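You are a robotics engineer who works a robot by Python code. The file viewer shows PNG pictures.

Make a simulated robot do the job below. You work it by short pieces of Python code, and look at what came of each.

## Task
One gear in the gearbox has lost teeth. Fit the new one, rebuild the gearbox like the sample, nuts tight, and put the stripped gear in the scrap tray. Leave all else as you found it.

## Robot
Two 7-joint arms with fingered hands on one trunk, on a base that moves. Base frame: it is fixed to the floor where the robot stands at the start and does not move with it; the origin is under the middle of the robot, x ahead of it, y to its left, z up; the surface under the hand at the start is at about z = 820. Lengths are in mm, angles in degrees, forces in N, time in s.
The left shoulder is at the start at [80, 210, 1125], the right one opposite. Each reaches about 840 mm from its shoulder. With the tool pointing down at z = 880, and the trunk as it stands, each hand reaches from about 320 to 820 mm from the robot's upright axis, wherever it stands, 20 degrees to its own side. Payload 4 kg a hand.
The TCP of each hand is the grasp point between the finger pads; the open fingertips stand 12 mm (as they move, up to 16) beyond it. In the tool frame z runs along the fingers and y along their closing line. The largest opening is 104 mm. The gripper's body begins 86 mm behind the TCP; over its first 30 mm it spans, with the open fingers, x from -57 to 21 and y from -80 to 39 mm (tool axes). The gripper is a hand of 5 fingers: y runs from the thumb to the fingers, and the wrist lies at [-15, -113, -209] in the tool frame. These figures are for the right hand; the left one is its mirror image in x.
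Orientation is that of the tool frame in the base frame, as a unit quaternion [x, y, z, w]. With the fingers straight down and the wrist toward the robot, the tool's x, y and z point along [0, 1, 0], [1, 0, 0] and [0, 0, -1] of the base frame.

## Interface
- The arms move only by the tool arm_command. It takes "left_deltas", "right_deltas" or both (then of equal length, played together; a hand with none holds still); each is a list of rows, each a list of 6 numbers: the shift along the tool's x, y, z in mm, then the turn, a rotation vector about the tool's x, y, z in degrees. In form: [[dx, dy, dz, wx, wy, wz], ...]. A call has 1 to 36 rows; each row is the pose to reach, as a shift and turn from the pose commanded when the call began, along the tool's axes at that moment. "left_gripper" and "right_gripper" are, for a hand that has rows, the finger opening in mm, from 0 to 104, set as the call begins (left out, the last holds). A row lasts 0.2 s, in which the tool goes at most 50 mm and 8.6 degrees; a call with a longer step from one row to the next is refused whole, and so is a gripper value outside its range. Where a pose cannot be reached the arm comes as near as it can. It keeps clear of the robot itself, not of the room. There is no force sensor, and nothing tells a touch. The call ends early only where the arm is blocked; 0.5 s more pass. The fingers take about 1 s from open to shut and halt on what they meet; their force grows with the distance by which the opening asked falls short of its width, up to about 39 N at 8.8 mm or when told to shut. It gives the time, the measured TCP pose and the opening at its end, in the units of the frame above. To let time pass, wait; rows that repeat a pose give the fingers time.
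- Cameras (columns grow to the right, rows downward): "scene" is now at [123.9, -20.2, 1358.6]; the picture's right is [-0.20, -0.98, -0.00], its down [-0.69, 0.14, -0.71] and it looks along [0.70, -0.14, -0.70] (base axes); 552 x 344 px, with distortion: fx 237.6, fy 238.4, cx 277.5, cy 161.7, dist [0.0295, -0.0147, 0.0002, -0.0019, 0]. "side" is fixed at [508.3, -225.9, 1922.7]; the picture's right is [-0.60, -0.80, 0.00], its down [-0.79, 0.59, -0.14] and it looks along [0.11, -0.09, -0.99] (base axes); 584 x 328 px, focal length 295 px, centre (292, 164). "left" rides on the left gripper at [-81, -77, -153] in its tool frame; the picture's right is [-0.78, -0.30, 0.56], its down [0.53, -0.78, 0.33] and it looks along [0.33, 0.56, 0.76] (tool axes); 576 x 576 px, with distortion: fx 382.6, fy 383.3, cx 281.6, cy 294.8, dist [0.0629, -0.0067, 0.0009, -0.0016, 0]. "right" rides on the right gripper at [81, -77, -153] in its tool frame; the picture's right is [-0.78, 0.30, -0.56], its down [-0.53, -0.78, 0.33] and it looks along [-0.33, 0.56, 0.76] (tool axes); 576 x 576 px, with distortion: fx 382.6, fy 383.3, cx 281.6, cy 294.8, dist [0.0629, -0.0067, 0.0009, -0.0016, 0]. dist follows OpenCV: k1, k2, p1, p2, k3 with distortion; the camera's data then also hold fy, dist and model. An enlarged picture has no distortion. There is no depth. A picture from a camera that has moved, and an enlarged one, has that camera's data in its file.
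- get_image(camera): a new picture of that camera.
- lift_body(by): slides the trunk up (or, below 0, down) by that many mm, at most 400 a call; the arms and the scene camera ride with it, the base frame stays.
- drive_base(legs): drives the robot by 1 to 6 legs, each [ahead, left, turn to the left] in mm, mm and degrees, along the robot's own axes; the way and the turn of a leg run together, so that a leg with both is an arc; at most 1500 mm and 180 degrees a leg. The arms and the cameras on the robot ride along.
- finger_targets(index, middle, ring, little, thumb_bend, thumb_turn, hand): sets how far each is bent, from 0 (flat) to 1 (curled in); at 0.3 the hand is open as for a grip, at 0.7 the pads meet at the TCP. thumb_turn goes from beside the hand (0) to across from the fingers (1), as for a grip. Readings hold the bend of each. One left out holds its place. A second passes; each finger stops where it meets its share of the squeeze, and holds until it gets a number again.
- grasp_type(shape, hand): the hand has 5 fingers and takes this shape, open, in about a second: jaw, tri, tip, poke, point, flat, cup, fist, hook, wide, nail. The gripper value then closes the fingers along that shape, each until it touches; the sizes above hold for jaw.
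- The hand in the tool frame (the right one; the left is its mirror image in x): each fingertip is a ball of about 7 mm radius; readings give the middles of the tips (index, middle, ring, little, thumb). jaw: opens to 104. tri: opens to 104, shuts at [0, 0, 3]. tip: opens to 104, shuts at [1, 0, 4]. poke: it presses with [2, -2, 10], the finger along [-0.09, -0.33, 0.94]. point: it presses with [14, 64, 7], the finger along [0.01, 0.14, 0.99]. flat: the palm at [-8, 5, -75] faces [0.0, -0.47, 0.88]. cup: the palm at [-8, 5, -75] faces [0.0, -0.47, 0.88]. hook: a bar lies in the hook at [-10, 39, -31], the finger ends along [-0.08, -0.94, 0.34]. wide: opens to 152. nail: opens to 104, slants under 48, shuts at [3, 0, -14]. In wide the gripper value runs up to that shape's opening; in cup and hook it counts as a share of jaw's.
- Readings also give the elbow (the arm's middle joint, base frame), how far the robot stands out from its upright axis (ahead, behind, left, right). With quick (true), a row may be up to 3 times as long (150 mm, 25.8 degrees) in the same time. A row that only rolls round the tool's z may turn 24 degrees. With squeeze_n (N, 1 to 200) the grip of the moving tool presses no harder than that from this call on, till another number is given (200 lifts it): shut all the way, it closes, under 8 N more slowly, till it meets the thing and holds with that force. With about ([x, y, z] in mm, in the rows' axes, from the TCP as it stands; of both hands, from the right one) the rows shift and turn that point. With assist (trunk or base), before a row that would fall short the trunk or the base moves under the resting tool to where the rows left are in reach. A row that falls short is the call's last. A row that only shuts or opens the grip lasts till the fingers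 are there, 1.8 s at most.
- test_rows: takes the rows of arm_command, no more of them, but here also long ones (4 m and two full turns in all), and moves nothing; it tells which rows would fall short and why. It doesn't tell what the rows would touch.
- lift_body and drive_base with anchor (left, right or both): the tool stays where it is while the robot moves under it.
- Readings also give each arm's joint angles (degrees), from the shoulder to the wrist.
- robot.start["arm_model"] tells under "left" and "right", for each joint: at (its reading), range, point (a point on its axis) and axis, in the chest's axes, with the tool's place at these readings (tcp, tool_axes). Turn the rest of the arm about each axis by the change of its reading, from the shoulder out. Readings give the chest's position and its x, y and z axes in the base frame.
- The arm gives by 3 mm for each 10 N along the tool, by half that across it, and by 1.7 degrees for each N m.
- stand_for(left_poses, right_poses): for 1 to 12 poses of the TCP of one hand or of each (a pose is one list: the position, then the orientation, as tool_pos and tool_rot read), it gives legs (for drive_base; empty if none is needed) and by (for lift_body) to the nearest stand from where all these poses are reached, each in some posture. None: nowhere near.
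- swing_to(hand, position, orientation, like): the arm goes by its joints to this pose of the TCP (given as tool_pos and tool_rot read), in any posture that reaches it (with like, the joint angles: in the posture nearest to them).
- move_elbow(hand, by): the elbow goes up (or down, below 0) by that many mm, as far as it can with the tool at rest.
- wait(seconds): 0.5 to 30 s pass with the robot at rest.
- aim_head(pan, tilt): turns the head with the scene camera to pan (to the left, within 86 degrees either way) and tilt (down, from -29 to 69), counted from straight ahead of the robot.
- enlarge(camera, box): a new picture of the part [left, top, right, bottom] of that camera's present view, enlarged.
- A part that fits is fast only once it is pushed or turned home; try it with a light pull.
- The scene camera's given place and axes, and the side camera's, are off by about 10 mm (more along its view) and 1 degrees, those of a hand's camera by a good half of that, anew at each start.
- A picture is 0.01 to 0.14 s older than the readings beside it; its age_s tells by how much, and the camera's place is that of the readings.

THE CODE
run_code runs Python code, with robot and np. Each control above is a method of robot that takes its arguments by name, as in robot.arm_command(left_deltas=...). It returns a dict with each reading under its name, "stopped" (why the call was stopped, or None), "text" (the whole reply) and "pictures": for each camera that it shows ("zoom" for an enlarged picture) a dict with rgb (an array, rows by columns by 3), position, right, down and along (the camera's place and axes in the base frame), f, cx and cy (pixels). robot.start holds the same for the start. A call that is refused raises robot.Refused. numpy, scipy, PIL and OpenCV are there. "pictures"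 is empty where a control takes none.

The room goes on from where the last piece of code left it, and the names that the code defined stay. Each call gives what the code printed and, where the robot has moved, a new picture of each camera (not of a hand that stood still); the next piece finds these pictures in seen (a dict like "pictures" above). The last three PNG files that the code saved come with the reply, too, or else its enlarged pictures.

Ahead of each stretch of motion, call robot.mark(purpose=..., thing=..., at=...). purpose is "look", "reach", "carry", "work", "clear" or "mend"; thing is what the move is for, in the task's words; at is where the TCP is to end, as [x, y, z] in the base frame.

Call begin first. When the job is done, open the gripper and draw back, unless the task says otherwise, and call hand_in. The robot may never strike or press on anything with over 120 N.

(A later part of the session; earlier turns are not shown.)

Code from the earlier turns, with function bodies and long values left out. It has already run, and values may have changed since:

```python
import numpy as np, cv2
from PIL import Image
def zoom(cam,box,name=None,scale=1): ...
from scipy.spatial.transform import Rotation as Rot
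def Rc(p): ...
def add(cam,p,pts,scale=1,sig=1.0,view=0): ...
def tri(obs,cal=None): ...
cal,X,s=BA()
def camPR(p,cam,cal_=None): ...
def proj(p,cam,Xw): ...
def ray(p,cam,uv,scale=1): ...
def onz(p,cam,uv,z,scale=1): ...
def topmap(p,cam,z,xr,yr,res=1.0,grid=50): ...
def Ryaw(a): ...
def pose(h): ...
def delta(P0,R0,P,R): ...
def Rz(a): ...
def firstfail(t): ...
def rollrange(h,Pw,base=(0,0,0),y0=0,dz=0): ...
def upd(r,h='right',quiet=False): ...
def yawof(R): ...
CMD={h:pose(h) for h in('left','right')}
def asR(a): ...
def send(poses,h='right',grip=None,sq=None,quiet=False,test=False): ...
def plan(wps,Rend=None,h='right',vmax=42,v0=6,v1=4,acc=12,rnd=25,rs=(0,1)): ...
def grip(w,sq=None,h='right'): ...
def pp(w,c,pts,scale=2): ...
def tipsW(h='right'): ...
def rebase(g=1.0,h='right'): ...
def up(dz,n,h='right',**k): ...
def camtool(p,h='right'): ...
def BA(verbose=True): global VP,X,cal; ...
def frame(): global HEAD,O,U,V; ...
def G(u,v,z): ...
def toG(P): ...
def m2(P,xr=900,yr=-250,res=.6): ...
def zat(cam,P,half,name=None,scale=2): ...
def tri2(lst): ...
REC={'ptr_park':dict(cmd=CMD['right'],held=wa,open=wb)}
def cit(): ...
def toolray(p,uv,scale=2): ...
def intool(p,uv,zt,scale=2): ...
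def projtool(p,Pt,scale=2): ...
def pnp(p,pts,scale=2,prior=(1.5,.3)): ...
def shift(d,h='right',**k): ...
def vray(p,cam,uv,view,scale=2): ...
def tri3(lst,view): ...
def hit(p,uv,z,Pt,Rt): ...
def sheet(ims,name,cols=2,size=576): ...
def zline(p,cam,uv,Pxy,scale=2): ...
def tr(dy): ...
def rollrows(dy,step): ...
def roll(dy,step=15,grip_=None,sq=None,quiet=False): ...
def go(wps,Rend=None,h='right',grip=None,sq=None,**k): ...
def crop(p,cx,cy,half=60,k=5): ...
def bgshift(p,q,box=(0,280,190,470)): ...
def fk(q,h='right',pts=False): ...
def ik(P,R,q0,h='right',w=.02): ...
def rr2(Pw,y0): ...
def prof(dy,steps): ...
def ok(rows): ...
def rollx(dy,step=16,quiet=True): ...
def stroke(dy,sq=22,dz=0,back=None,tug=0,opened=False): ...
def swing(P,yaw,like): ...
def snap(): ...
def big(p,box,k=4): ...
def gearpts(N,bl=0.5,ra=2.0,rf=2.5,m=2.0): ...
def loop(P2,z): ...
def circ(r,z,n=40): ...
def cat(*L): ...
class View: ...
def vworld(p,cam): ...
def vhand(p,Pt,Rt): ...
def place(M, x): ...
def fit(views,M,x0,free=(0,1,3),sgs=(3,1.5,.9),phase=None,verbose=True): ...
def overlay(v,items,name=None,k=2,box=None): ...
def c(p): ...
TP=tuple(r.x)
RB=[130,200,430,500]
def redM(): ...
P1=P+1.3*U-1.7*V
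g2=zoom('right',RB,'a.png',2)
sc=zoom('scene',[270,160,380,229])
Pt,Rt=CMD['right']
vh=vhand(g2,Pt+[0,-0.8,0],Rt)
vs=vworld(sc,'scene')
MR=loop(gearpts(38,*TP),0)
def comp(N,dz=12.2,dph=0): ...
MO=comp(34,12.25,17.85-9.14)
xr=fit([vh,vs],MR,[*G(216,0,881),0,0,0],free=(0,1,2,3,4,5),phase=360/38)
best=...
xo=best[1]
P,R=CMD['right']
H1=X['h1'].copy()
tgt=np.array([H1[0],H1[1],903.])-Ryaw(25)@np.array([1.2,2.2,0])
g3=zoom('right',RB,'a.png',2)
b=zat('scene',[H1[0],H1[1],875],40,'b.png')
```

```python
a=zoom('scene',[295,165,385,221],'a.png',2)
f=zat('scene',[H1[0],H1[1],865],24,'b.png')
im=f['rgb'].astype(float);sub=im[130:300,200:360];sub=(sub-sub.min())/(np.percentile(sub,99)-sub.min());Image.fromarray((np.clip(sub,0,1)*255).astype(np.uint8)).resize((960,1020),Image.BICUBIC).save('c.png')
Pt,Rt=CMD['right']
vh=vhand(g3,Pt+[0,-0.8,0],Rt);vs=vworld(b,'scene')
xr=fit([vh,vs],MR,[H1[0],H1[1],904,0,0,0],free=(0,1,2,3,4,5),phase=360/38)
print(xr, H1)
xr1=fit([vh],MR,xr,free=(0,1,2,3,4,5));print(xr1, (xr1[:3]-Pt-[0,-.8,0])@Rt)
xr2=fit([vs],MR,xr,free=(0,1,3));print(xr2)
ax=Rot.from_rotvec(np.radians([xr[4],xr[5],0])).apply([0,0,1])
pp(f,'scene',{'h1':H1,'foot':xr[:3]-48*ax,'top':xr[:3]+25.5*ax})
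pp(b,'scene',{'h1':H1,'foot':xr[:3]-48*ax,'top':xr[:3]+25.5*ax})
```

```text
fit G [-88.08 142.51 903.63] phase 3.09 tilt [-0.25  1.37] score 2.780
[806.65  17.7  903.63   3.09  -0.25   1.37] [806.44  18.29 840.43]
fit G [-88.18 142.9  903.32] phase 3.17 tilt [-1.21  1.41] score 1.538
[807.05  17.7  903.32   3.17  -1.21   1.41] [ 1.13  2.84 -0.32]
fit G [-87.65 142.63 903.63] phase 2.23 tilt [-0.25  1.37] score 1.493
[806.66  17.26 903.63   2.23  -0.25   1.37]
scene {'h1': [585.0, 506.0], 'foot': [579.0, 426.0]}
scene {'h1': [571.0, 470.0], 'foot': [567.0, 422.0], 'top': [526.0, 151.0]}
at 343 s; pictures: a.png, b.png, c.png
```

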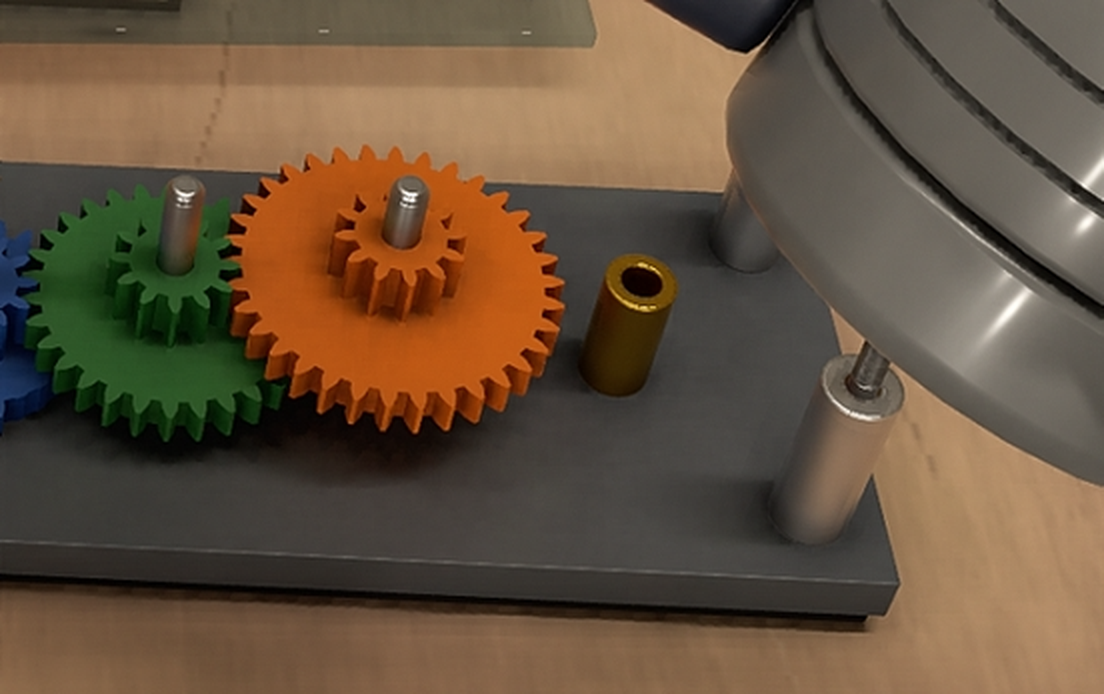

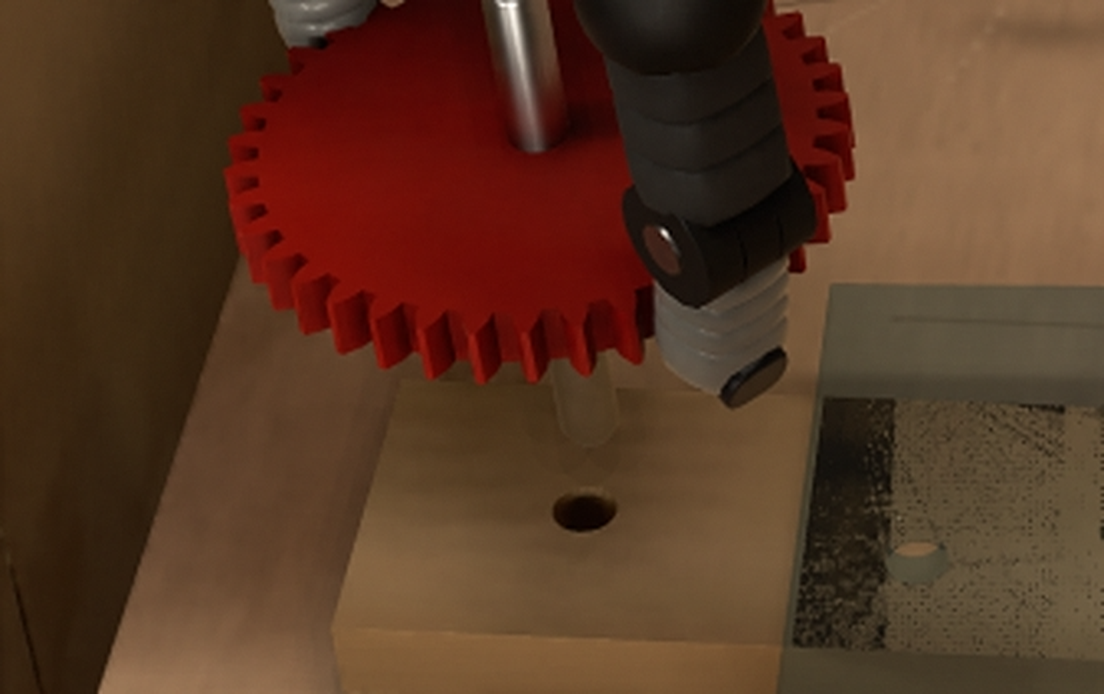

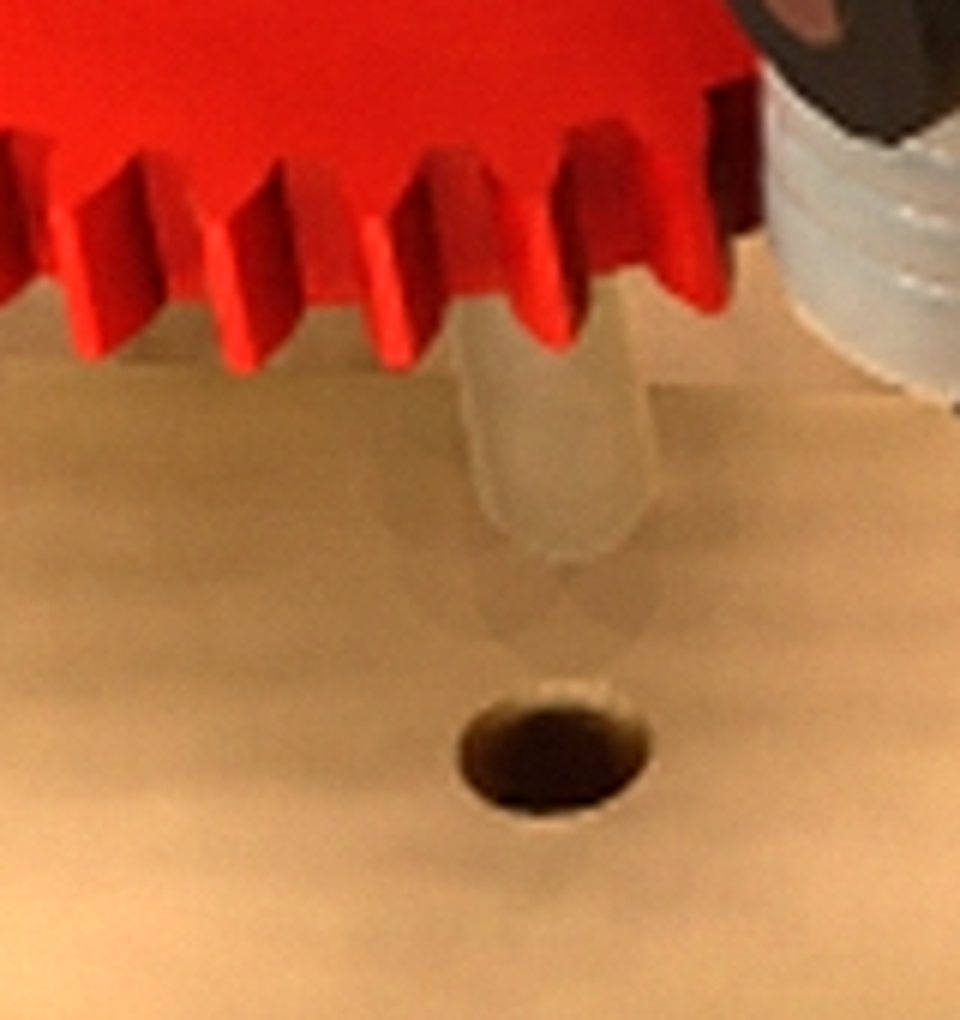

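```python
print(onz(f,'scene',(585,511),838,2), onz(f,'scene',(585,511),839,2))
def shaftpts(r,z0,z1,view,x,n=12):
    # silhouette lines of a cylinder on the part's axis (world pts + tangents)
    R=Rot.from_rotvec(np.radians([x[4],x[5],0])).as_matrix();ax=R[:,2];C=view.P if hasattr(view,'P') else None
    d=x[:3]-C;s=np.cross(ax,d);s/=np.linalg.norm(s)
    zs=np.linspace(z0,z1,n)
    return np.r_[x[:3]+zs[:,None]*ax+r*s,x[:3]+zs[:,None]*ax-r*s],np.tile(ax,(2*n,1))
MR2=cat(MR,circ(2.4,25.5,30))
x=xr1.copy()
overlay(vh,[place(MR2,x)[0],shaftpts(3.9,0,23,vh,x)[0]],'a.png',4,[800,900,1700,1500])
vf=vworld(f,'scene')
x[:2]=xr2[:2]
overlay(vf,[place(MR2,x)[0],shaftpts(3.9,-46,23,vf,x,24)[0],place(circ(2.4,-48),x)[0],circ(4.1,0)[0]+onz(f,'scene',(585,511),838,2)],'b.png',2)
hp=robot.get_image(camera='right')['pictures']['right']
k=zoom('right',[130,400,300,570],'c.png',2)
pp(k,'right',{n:X[n] for n in('h2','h3')})
print({n:toG(X[n]) for n in('h1','h2','h3','h4','h5','rkT')})
```

```text
[808.03  18.41 838.  ] [806.92  18.39 839.  ]
right {'h2': [968.0, 644.0]}
{'h1': array([-88.6 , 142.15, 840.43]), 'h2': array([-14.35, 143.77, 838.71]), 'h3': array([ 30.53, 144.12, 838.15]), 'h4': array([ 65.35, 144.2 , 838.02]), 'h5': array([100.19, 144.21, 838.14]), 'rkT': array([130.19, 119.59, 837.6 ])}
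at 343 s; pictures: a.png, b.png, c.png
```

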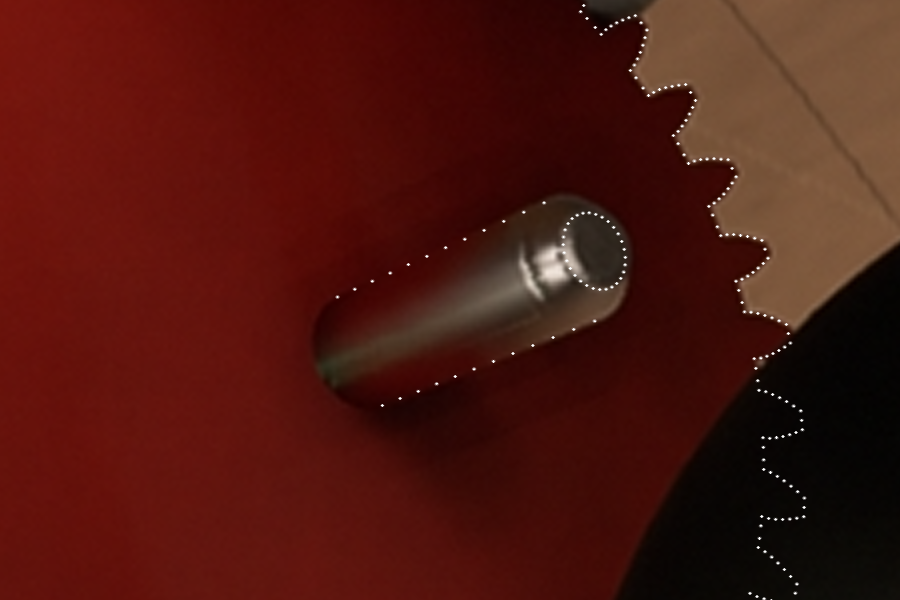

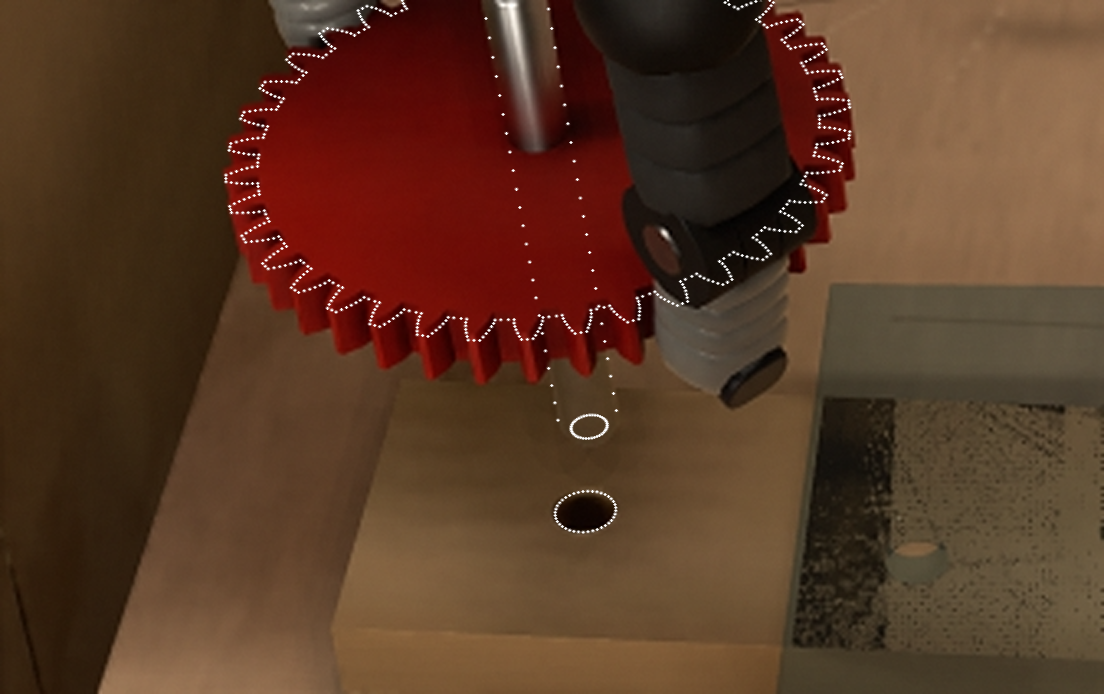

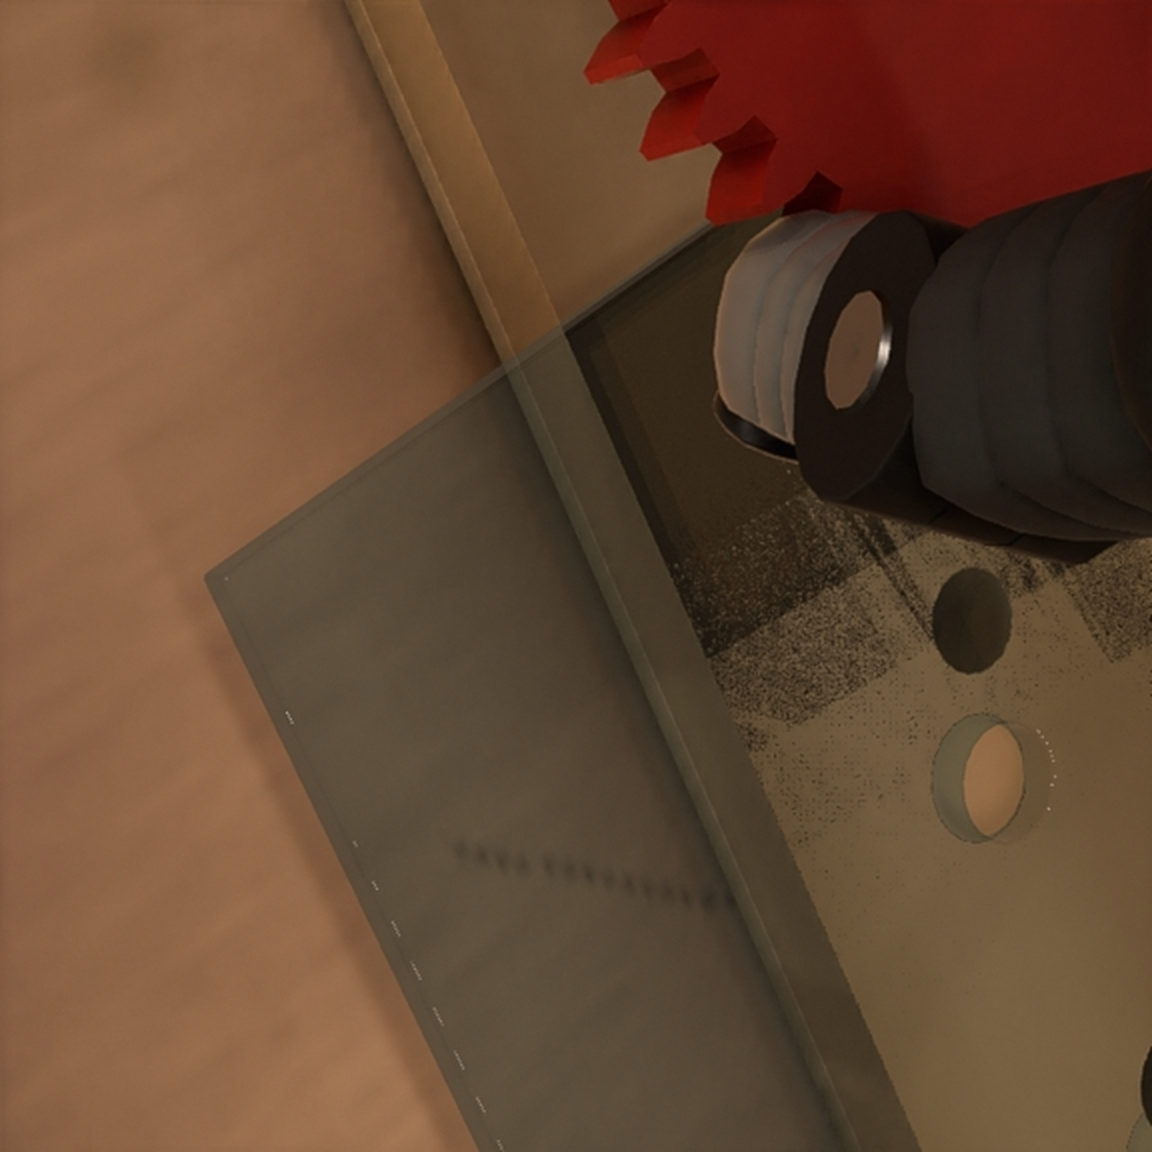

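```python
Pt,Rt=CMD['right']
for zr in (837.5,838.,839.):
    h1s=onz(f,'scene',(585,511),zr,2);h2s=onz(b,'scene',(900,485),zr,2)
    h2t=Pt+[0,-.8,0]+Rt@intool(k,(972,620),Pt[2]-zr)
    print(zr,h1s,h2s,h2t,h2t-h2s)
print('gear hand',xr1[:3],'scene',xr2[:3])
for z in(902.5,903.3,904):
    x=xr1.copy();x[2]=z;y=fit([vf],MR,x,free=(0,1,3),verbose=False);print(z,y)
```

```text
837.5 [808.58  18.42 837.5 ] [790.58 -54.07 837.5 ] [790.83 -53.44 837.5 ] [0.25 0.64 0.  ]
838.0 [808.03  18.41 838.  ] [790.05 -54.01 838.  ] [790.62 -53.19 838.  ] [0.57 0.82 0.  ]
839.0 [806.92  18.39 839.  ] [788.98 -53.89 839.  ] [790.19 -52.7  839.  ] [1.21 1.19 0.  ]
gear hand [807.05  17.7  903.32] scene [806.66  17.26 903.63]
902.5 [809.21  17.34 902.5    3.14  -1.21   1.41]
903.3 [808.2   17.35 903.3    3.15  -1.21   1.41]
904 [807.3   17.27 904.     3.07  -1.21   1.41]
at 343 s; pictures: none, as the robot has not moved
```

```python
def reorient(center,rotvec_deg):
    """pose of the hand after turning what it holds about center (base frame)"""
    P,R=CMD['right'];D=Rot.from_rotvec(np.radians(rotvec_deg)).as_matrix()
    return np.array(center)+D@(P-np.array(center)),D@R
P1,R1=reorient(xr1[:3],[1.3,-1.4,0]);P1=P1+[1.4,1.1,0]
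robot.mark(purpose='carry',thing='red output gear',at=[float(x) for x in P1-[0,0,32]])
send([(P1-[0,0,d],R1) for d in(4,10,15,18.5,21)])
g4=zoom('right',RB,'a.png',2)
f2=zat('scene',[H1[0],H1[1],865],24,'b.png')
Pt,Rt=CMD['right'];vh=vhand(g4,Pt+[0,-0.8,0],Rt)
x4=fit([vh],MR,[xr1[0]+1.4,xr1[1]+1.1,xr1[2]-21,xr1[3],0,0],free=(0,1,2,3,4,5));print(x4,(x4[:3]-Pt-[0,-.8,0])@Rt)
```

```text
t=344.5 stop: None P [808.7  16.9 882.4] yaw 24.7 err [ 2.34 -0.48  0.48] [-0.09  0.09 -0.25] w 70.3
fit G [-89.7  144.04 882.55] phase 3.19 tilt [-0.35 -0.22] score 1.594
[808.54  18.89 882.55   3.19  -0.35  -0.22] [ 1.17  2.96 -0.53]
at 344 s; pictures: scene, right, side, a.png, b.png
```

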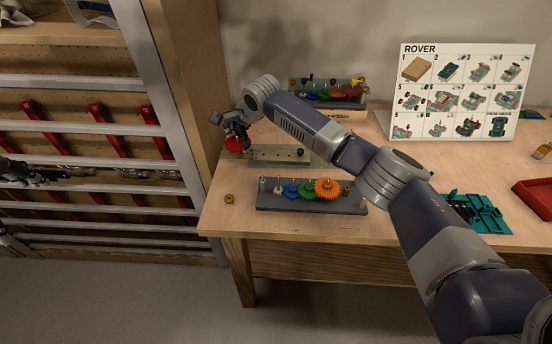

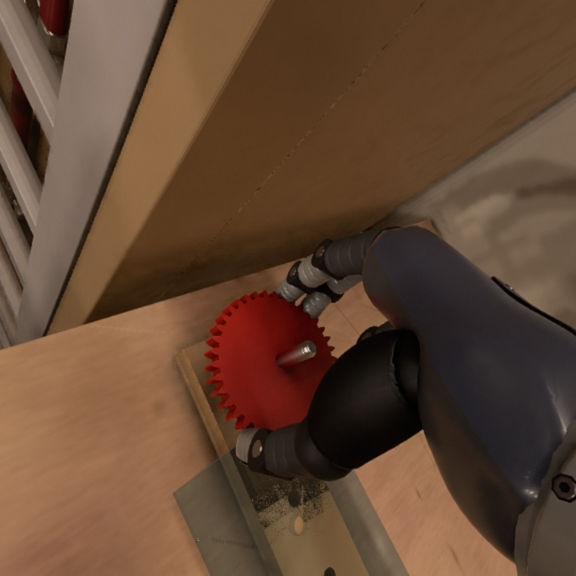

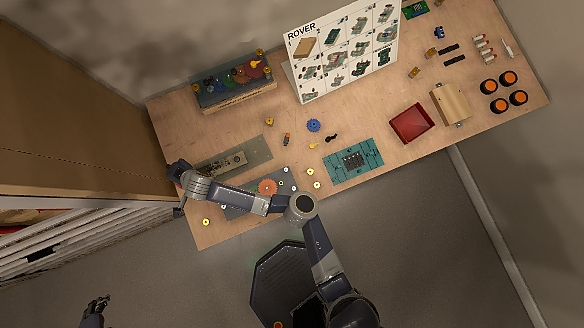

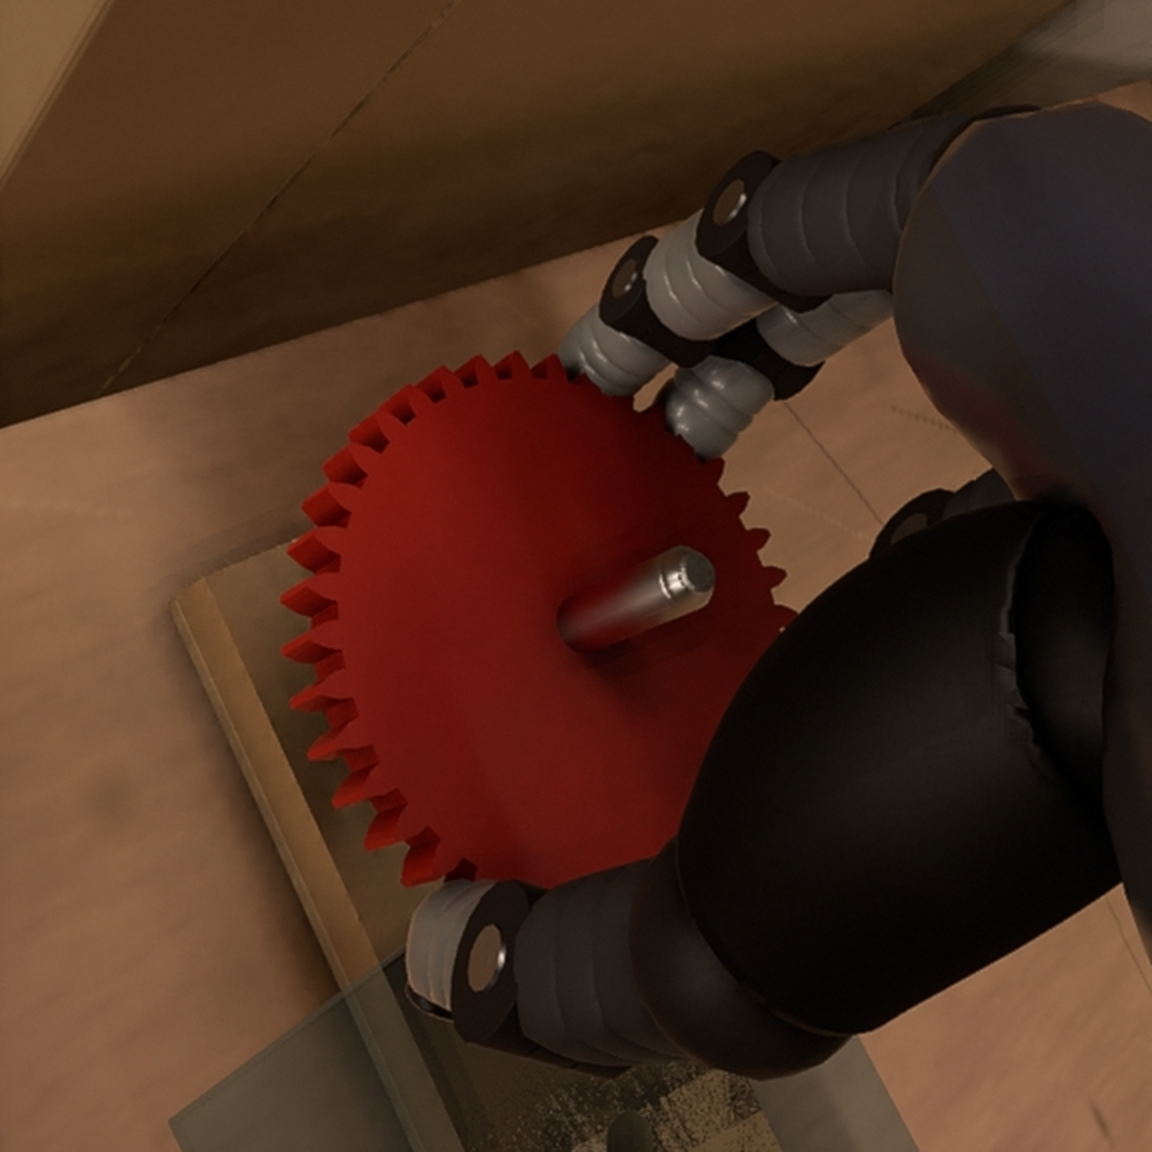

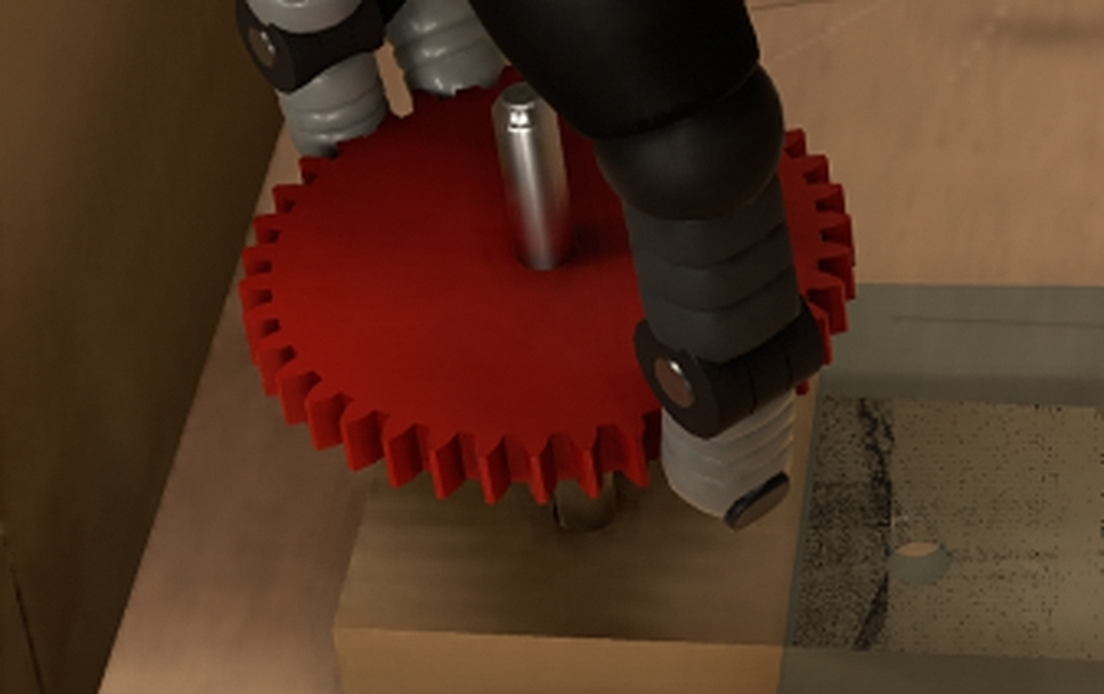

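```python
P,R=CMD['right']
send([(P-[0,0,d],R) for d in(3,6,7.5)])
g5=zoom('right',RB)
Pt,Rt=CMD['right'];vh=vhand(g5,Pt+[0,-0.8,0],Rt)
x5=fit([vh],MR,x4-[0,0,7.5,0,0,0],free=(0,1,2,3,4,5));print(x5,(x5[:3]-Pt-[0,-.8,0])@Rt)
f2=zat('scene',[H1[0],H1[1],865],24,'b.png')
ng=REC['newgear'];print(type(ng), ng.keys() if isinstance(ng,dict) else len(ng))
ims=[i for i in (ng.values() if isinstance(ng,dict) else ng) if isinstance(i,dict) and 'rgb' in i]
if ims: sheet(ims,'c.png',2,700)
```

```text
t=345.2 stop: None P [807.7  15.9 875.8] yaw 24.7 err [ 1.34 -1.48  1.38] [-0.09  0.09 -0.25] w 69.8
fit G [-89.53 144.12 875.02] phase 3.00 tilt [ 0.52 -0.05] score 1.565
[808.57  18.7  875.02   3.     0.52  -0.05] [ 0.99  2.92 -0.5 ]
<class 'dict'> dict_keys(['right', 'scene'])
at 345 s; pictures: scene, right, side, b.png, c.png
```

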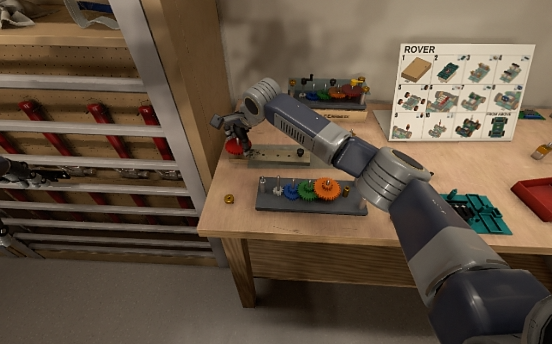

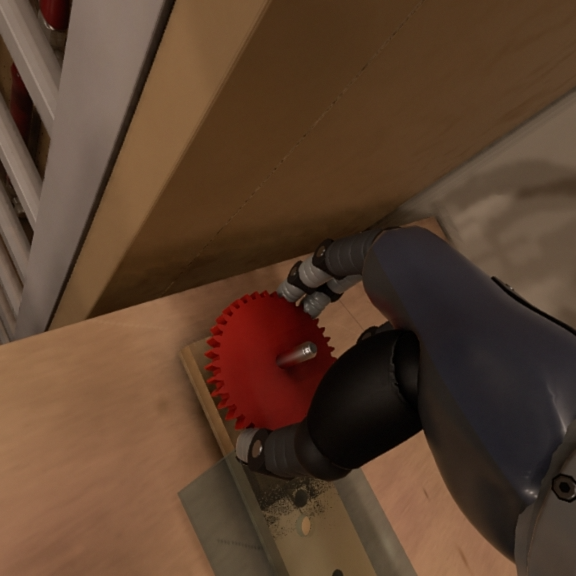

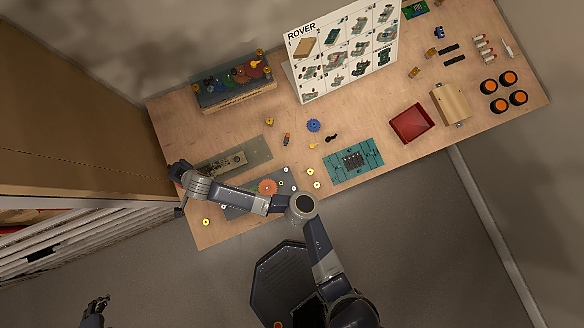

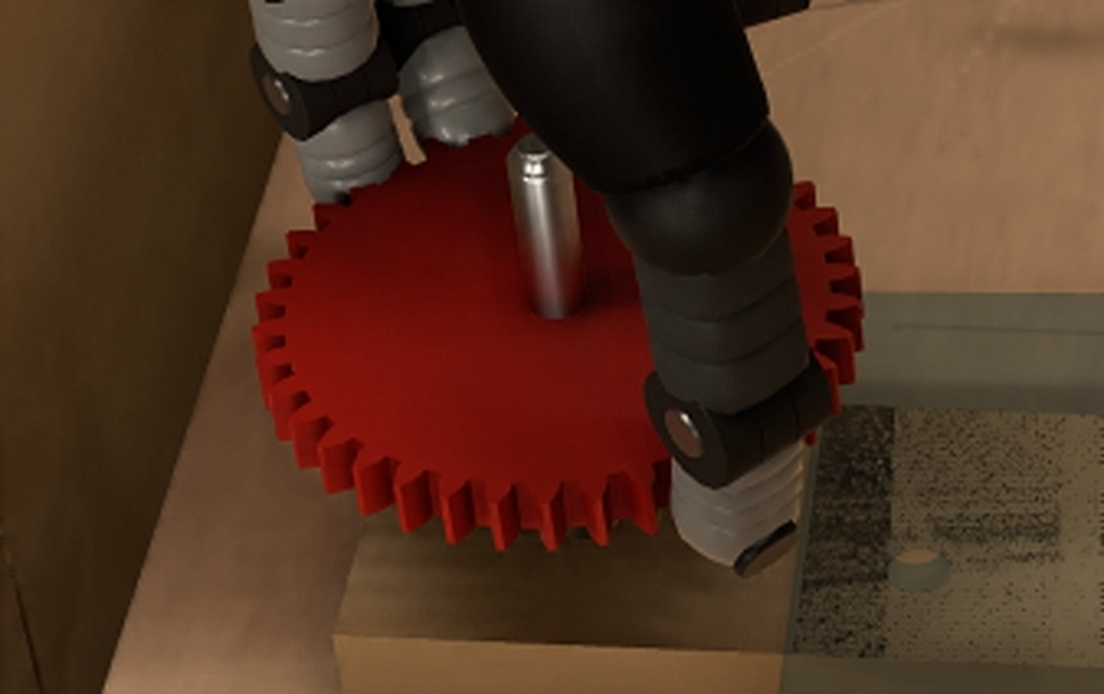

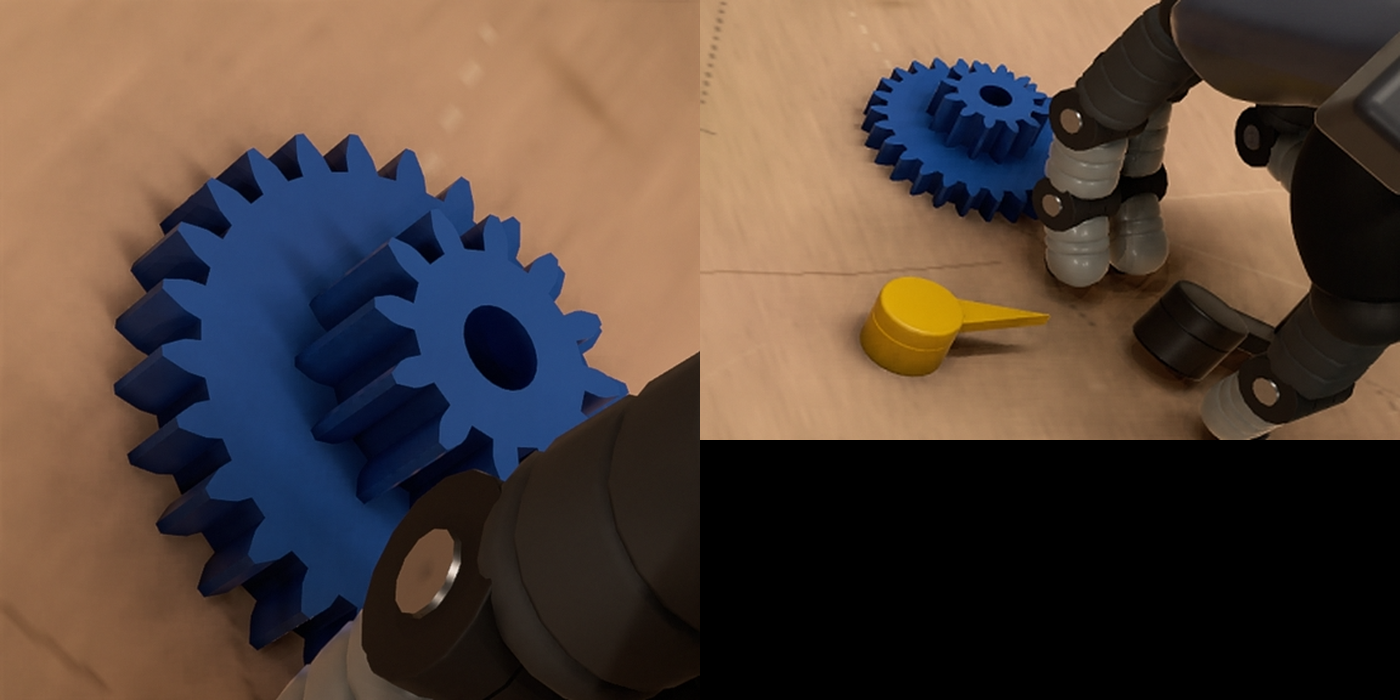

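```python
REC['red_park']=dict(cmd=CMD['right'],x=x5)
P,R=CMD['right']
robot.mark(purpose='clear',thing='red output gear',at=[float(x) for x in P+[0,0,50]])
send([(P,R)],grip=96,quiet=True)
g6=zoom('right',RB)
YO=-24.75
tgt=G(165.5,0.3,915)+[0,0.8,0]-Ryaw(YO)@np.array([0.5,1.5,0])
go([[P[0],P[1],926]],None,v0=6,v1=20,acc=12)
f2=zat('scene',[H1[0],H1[1],865],24)
robot.mark(purpose='reach',thing='orange gear',at=[float(x) for x in tgt-[0,0,36]])
go([[P[0]-15,P[1]-15,940],[tgt[0]+10,tgt[1]+10,940],tgt],YO,grip=50,v0=14,rs=(0,.85))
g7=zoom('right',RB,'a.png',2)
b=zat('scene',G(165,0,870),40,'b.png')
sheet([g6,f2],'c.png')
```

```text
t=347.9 stop: None P [808.9  15.  926.7] yaw 24.7 err [ 2.54 -2.38  0.7 ] [-0.09  0.09 -0.25] w 96.0
t=350.4 stop: None P [ 605.9 -193.5  916.2] yaw -24.7 err [ 1.08 -1.41  1.2 ] [0.25 0.03 0.1 ] w 50.0
at 350 s; pictures: scene, right, side, a.png, b.png, c.png
```

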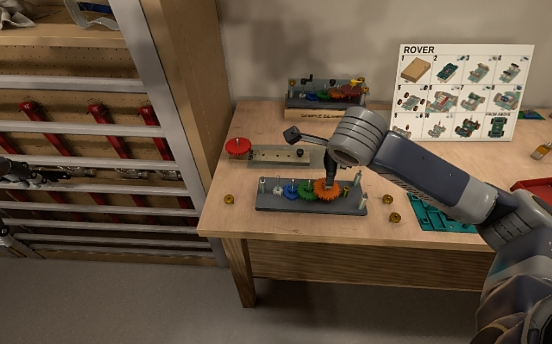

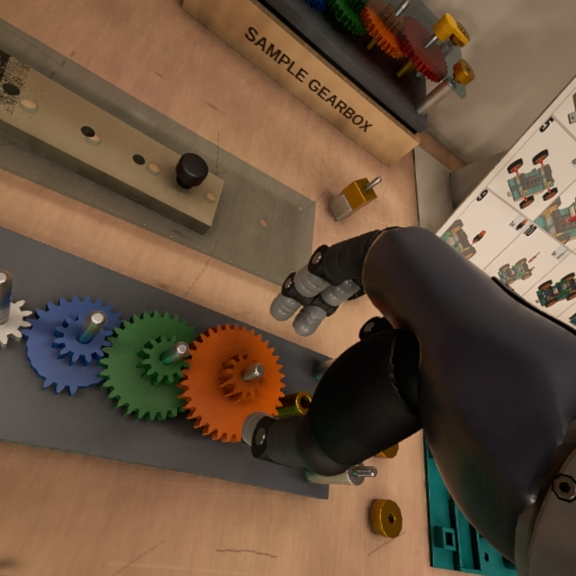

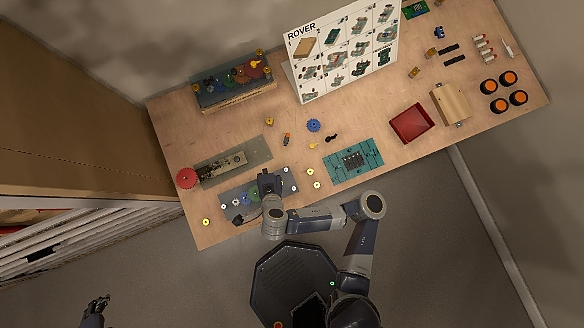

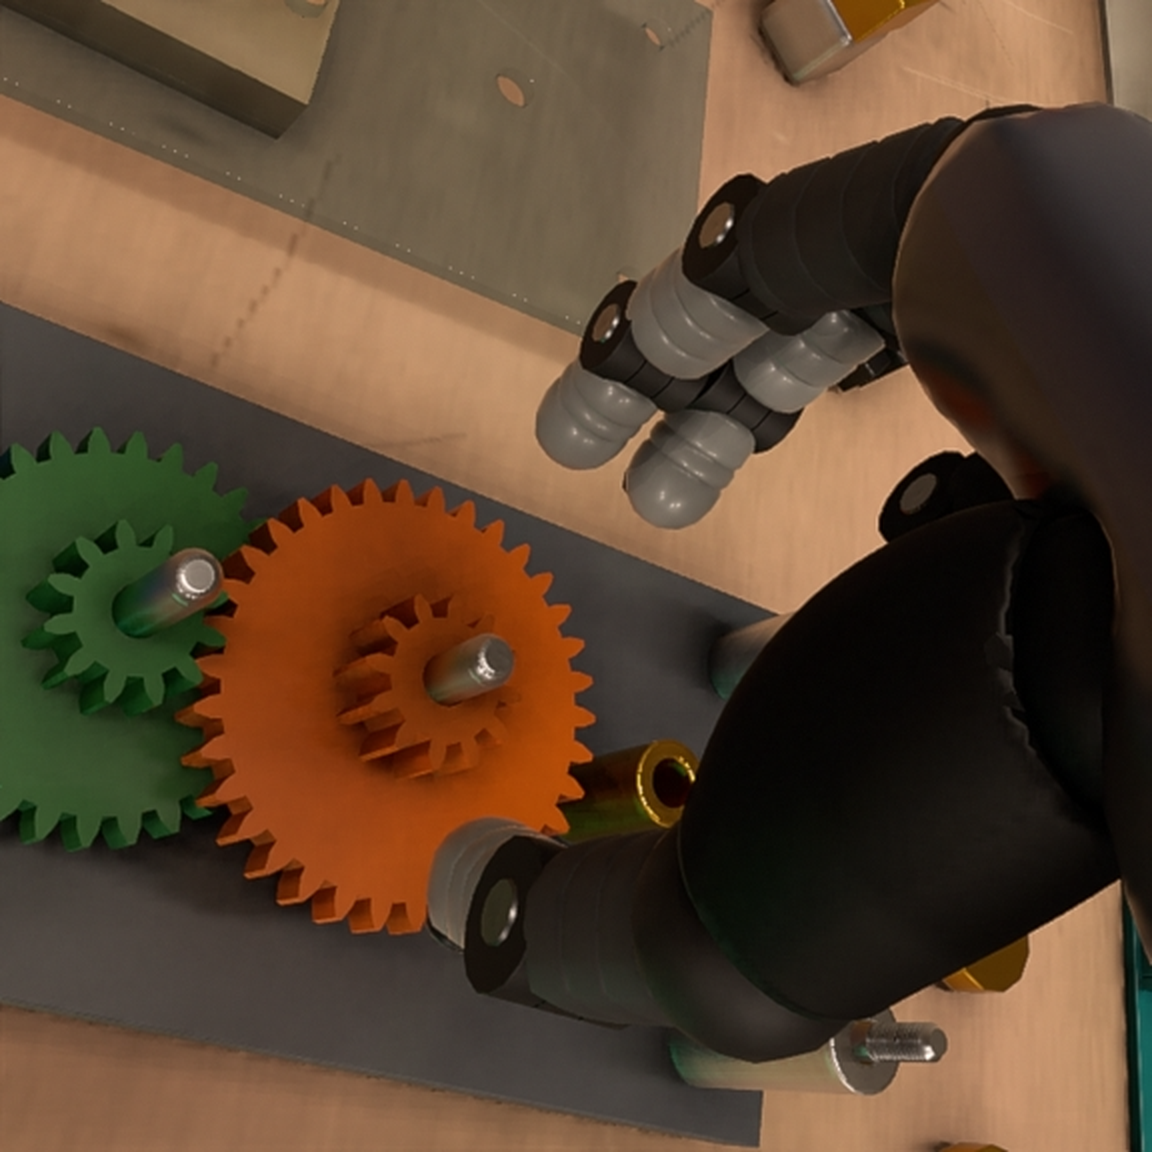

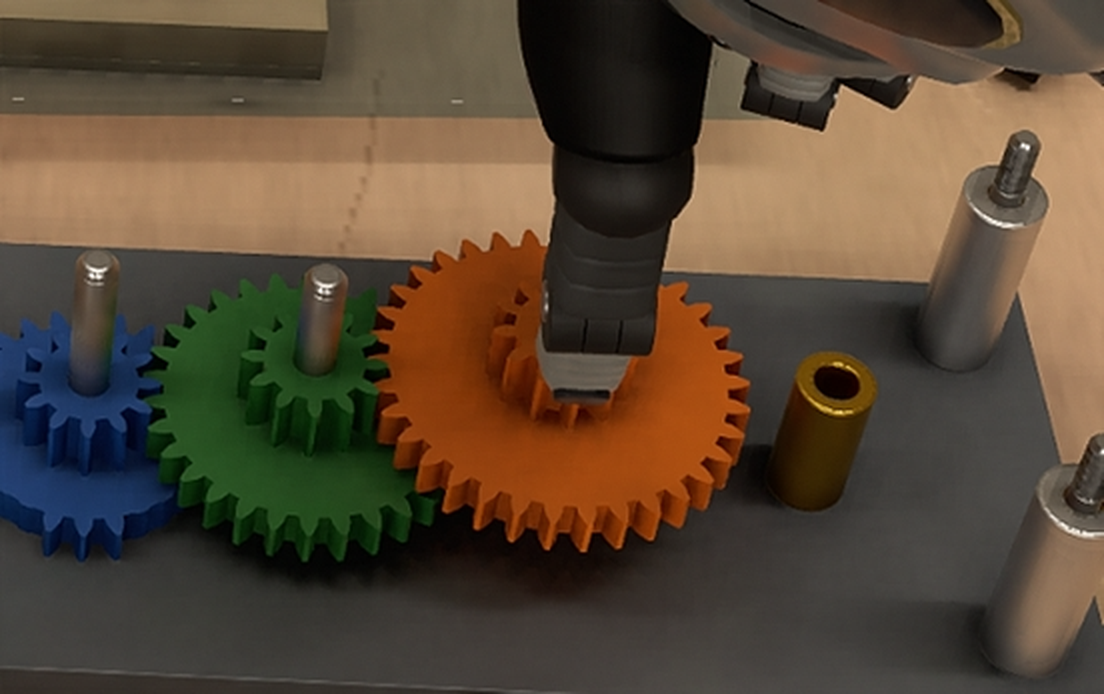

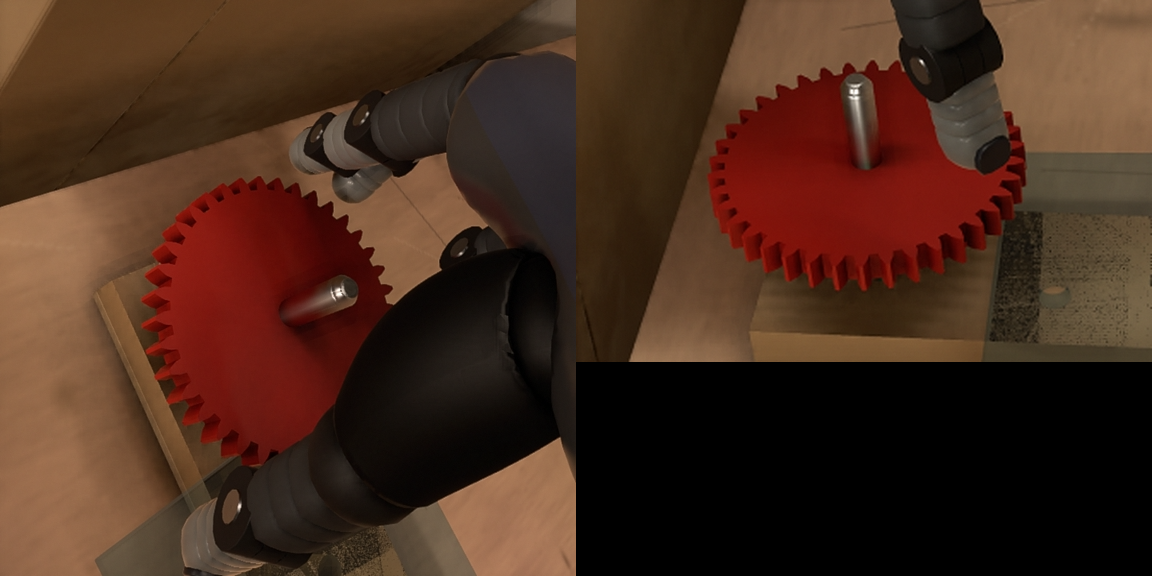

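```python
Pt,Rt=CMD['right']
gw=zoom('right',[0,260,300,560])
vh=vhand(gw,Pt+[0,-0.8,0],Rt)
sc=zoom('scene',[255,165,365,234]);vs=vworld(sc,'scene')
W=lambda N:loop(gearpts(N,*TP),0)
res={}
for nm,N,u,z in(('ow',34,165.5,866.9),('op',12,165.5,879.1),('gw',30,119.5,856.9),('gp',12,119.5,869.1),('bw',26,77.8,846.9),('bp',12,77.8,859.1)):
    print(nm);res[nm]=fit([vh],W(N),[*G(u,0,z),0,0,0],free=(0,1,2,3),phase=360/N)
    fit([vs],W(N),[*G(u,0,z),res[nm][3],0,0],free=(0,1,3))
res['ip']=fit([vs],W(12),[*G(39.9,0,849),0,0,0],free=(0,1,2,3),phase=30)
NN=dict(ow=34,op=12,gw=30,gp=12,bw=26,bp=12,ip=12)
overlay(vh,[place(W(NN[k]),x)[0] for k,x in res.items()],'a.png')
overlay(vs,[place(W(NN[k]),x)[0] for k,x in res.items()],'b.png')
REC['phase1']=res
print((res['op'][:3]-Pt-[0,-.8,0])@Rt,(res['ow'][:3]-Pt-[0,-.8,0])@Rt)
```

```text
ow
fit G [165.46   1.15 866.63] phase 0.25 tilt [0. 0.] score 2.206
fit G [165.21   1.37 866.9 ] phase 0.41 tilt [0. 0.] score 2.367
op
fit G [165.7    1.39 877.82] phase 19.61 tilt [0. 0.] score 1.656
fit G [163.98  -3.07 879.1 ] phase 16.45 tilt [0. 0.] score 1.324
gw
fit G [119.87  -0.12 856.24] phase 7.52 tilt [0. 0.] score 1.782
fit G [119.55  -0.14 856.9 ] phase 7.48 tilt [0. 0.] score 1.876
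gp
fit G [119.82  -0.16 868.09] phase 13.43 tilt [0. 0.] score 2.274
fit G [119.54  -0.24 869.1 ] phase 13.37 tilt [0. 0.] score 2.201
bw
fit G [ 78.21   0.85 845.77] phase 12.90 tilt [0. 0.] score 1.422
fit G [ 77.73   0.71 846.9 ] phase 12.65 tilt [0. 0.] score 1.569
bp
fit G [ 78.19   0.86 857.52] phase 15.16 tilt [0. 0.] score 2.291
fit G [ 77.74   0.59 859.1 ] phase 15.21 tilt [0. 0.] score 2.188
fit G [ 39.63  -2.31 851.7 ] phase 19.99 tilt [0. 0.] score 2.725
[ 0.51  2.61 37.18] [ 0.69  2.33 48.37]
at 350 s; pictures: a.png, b.png
```

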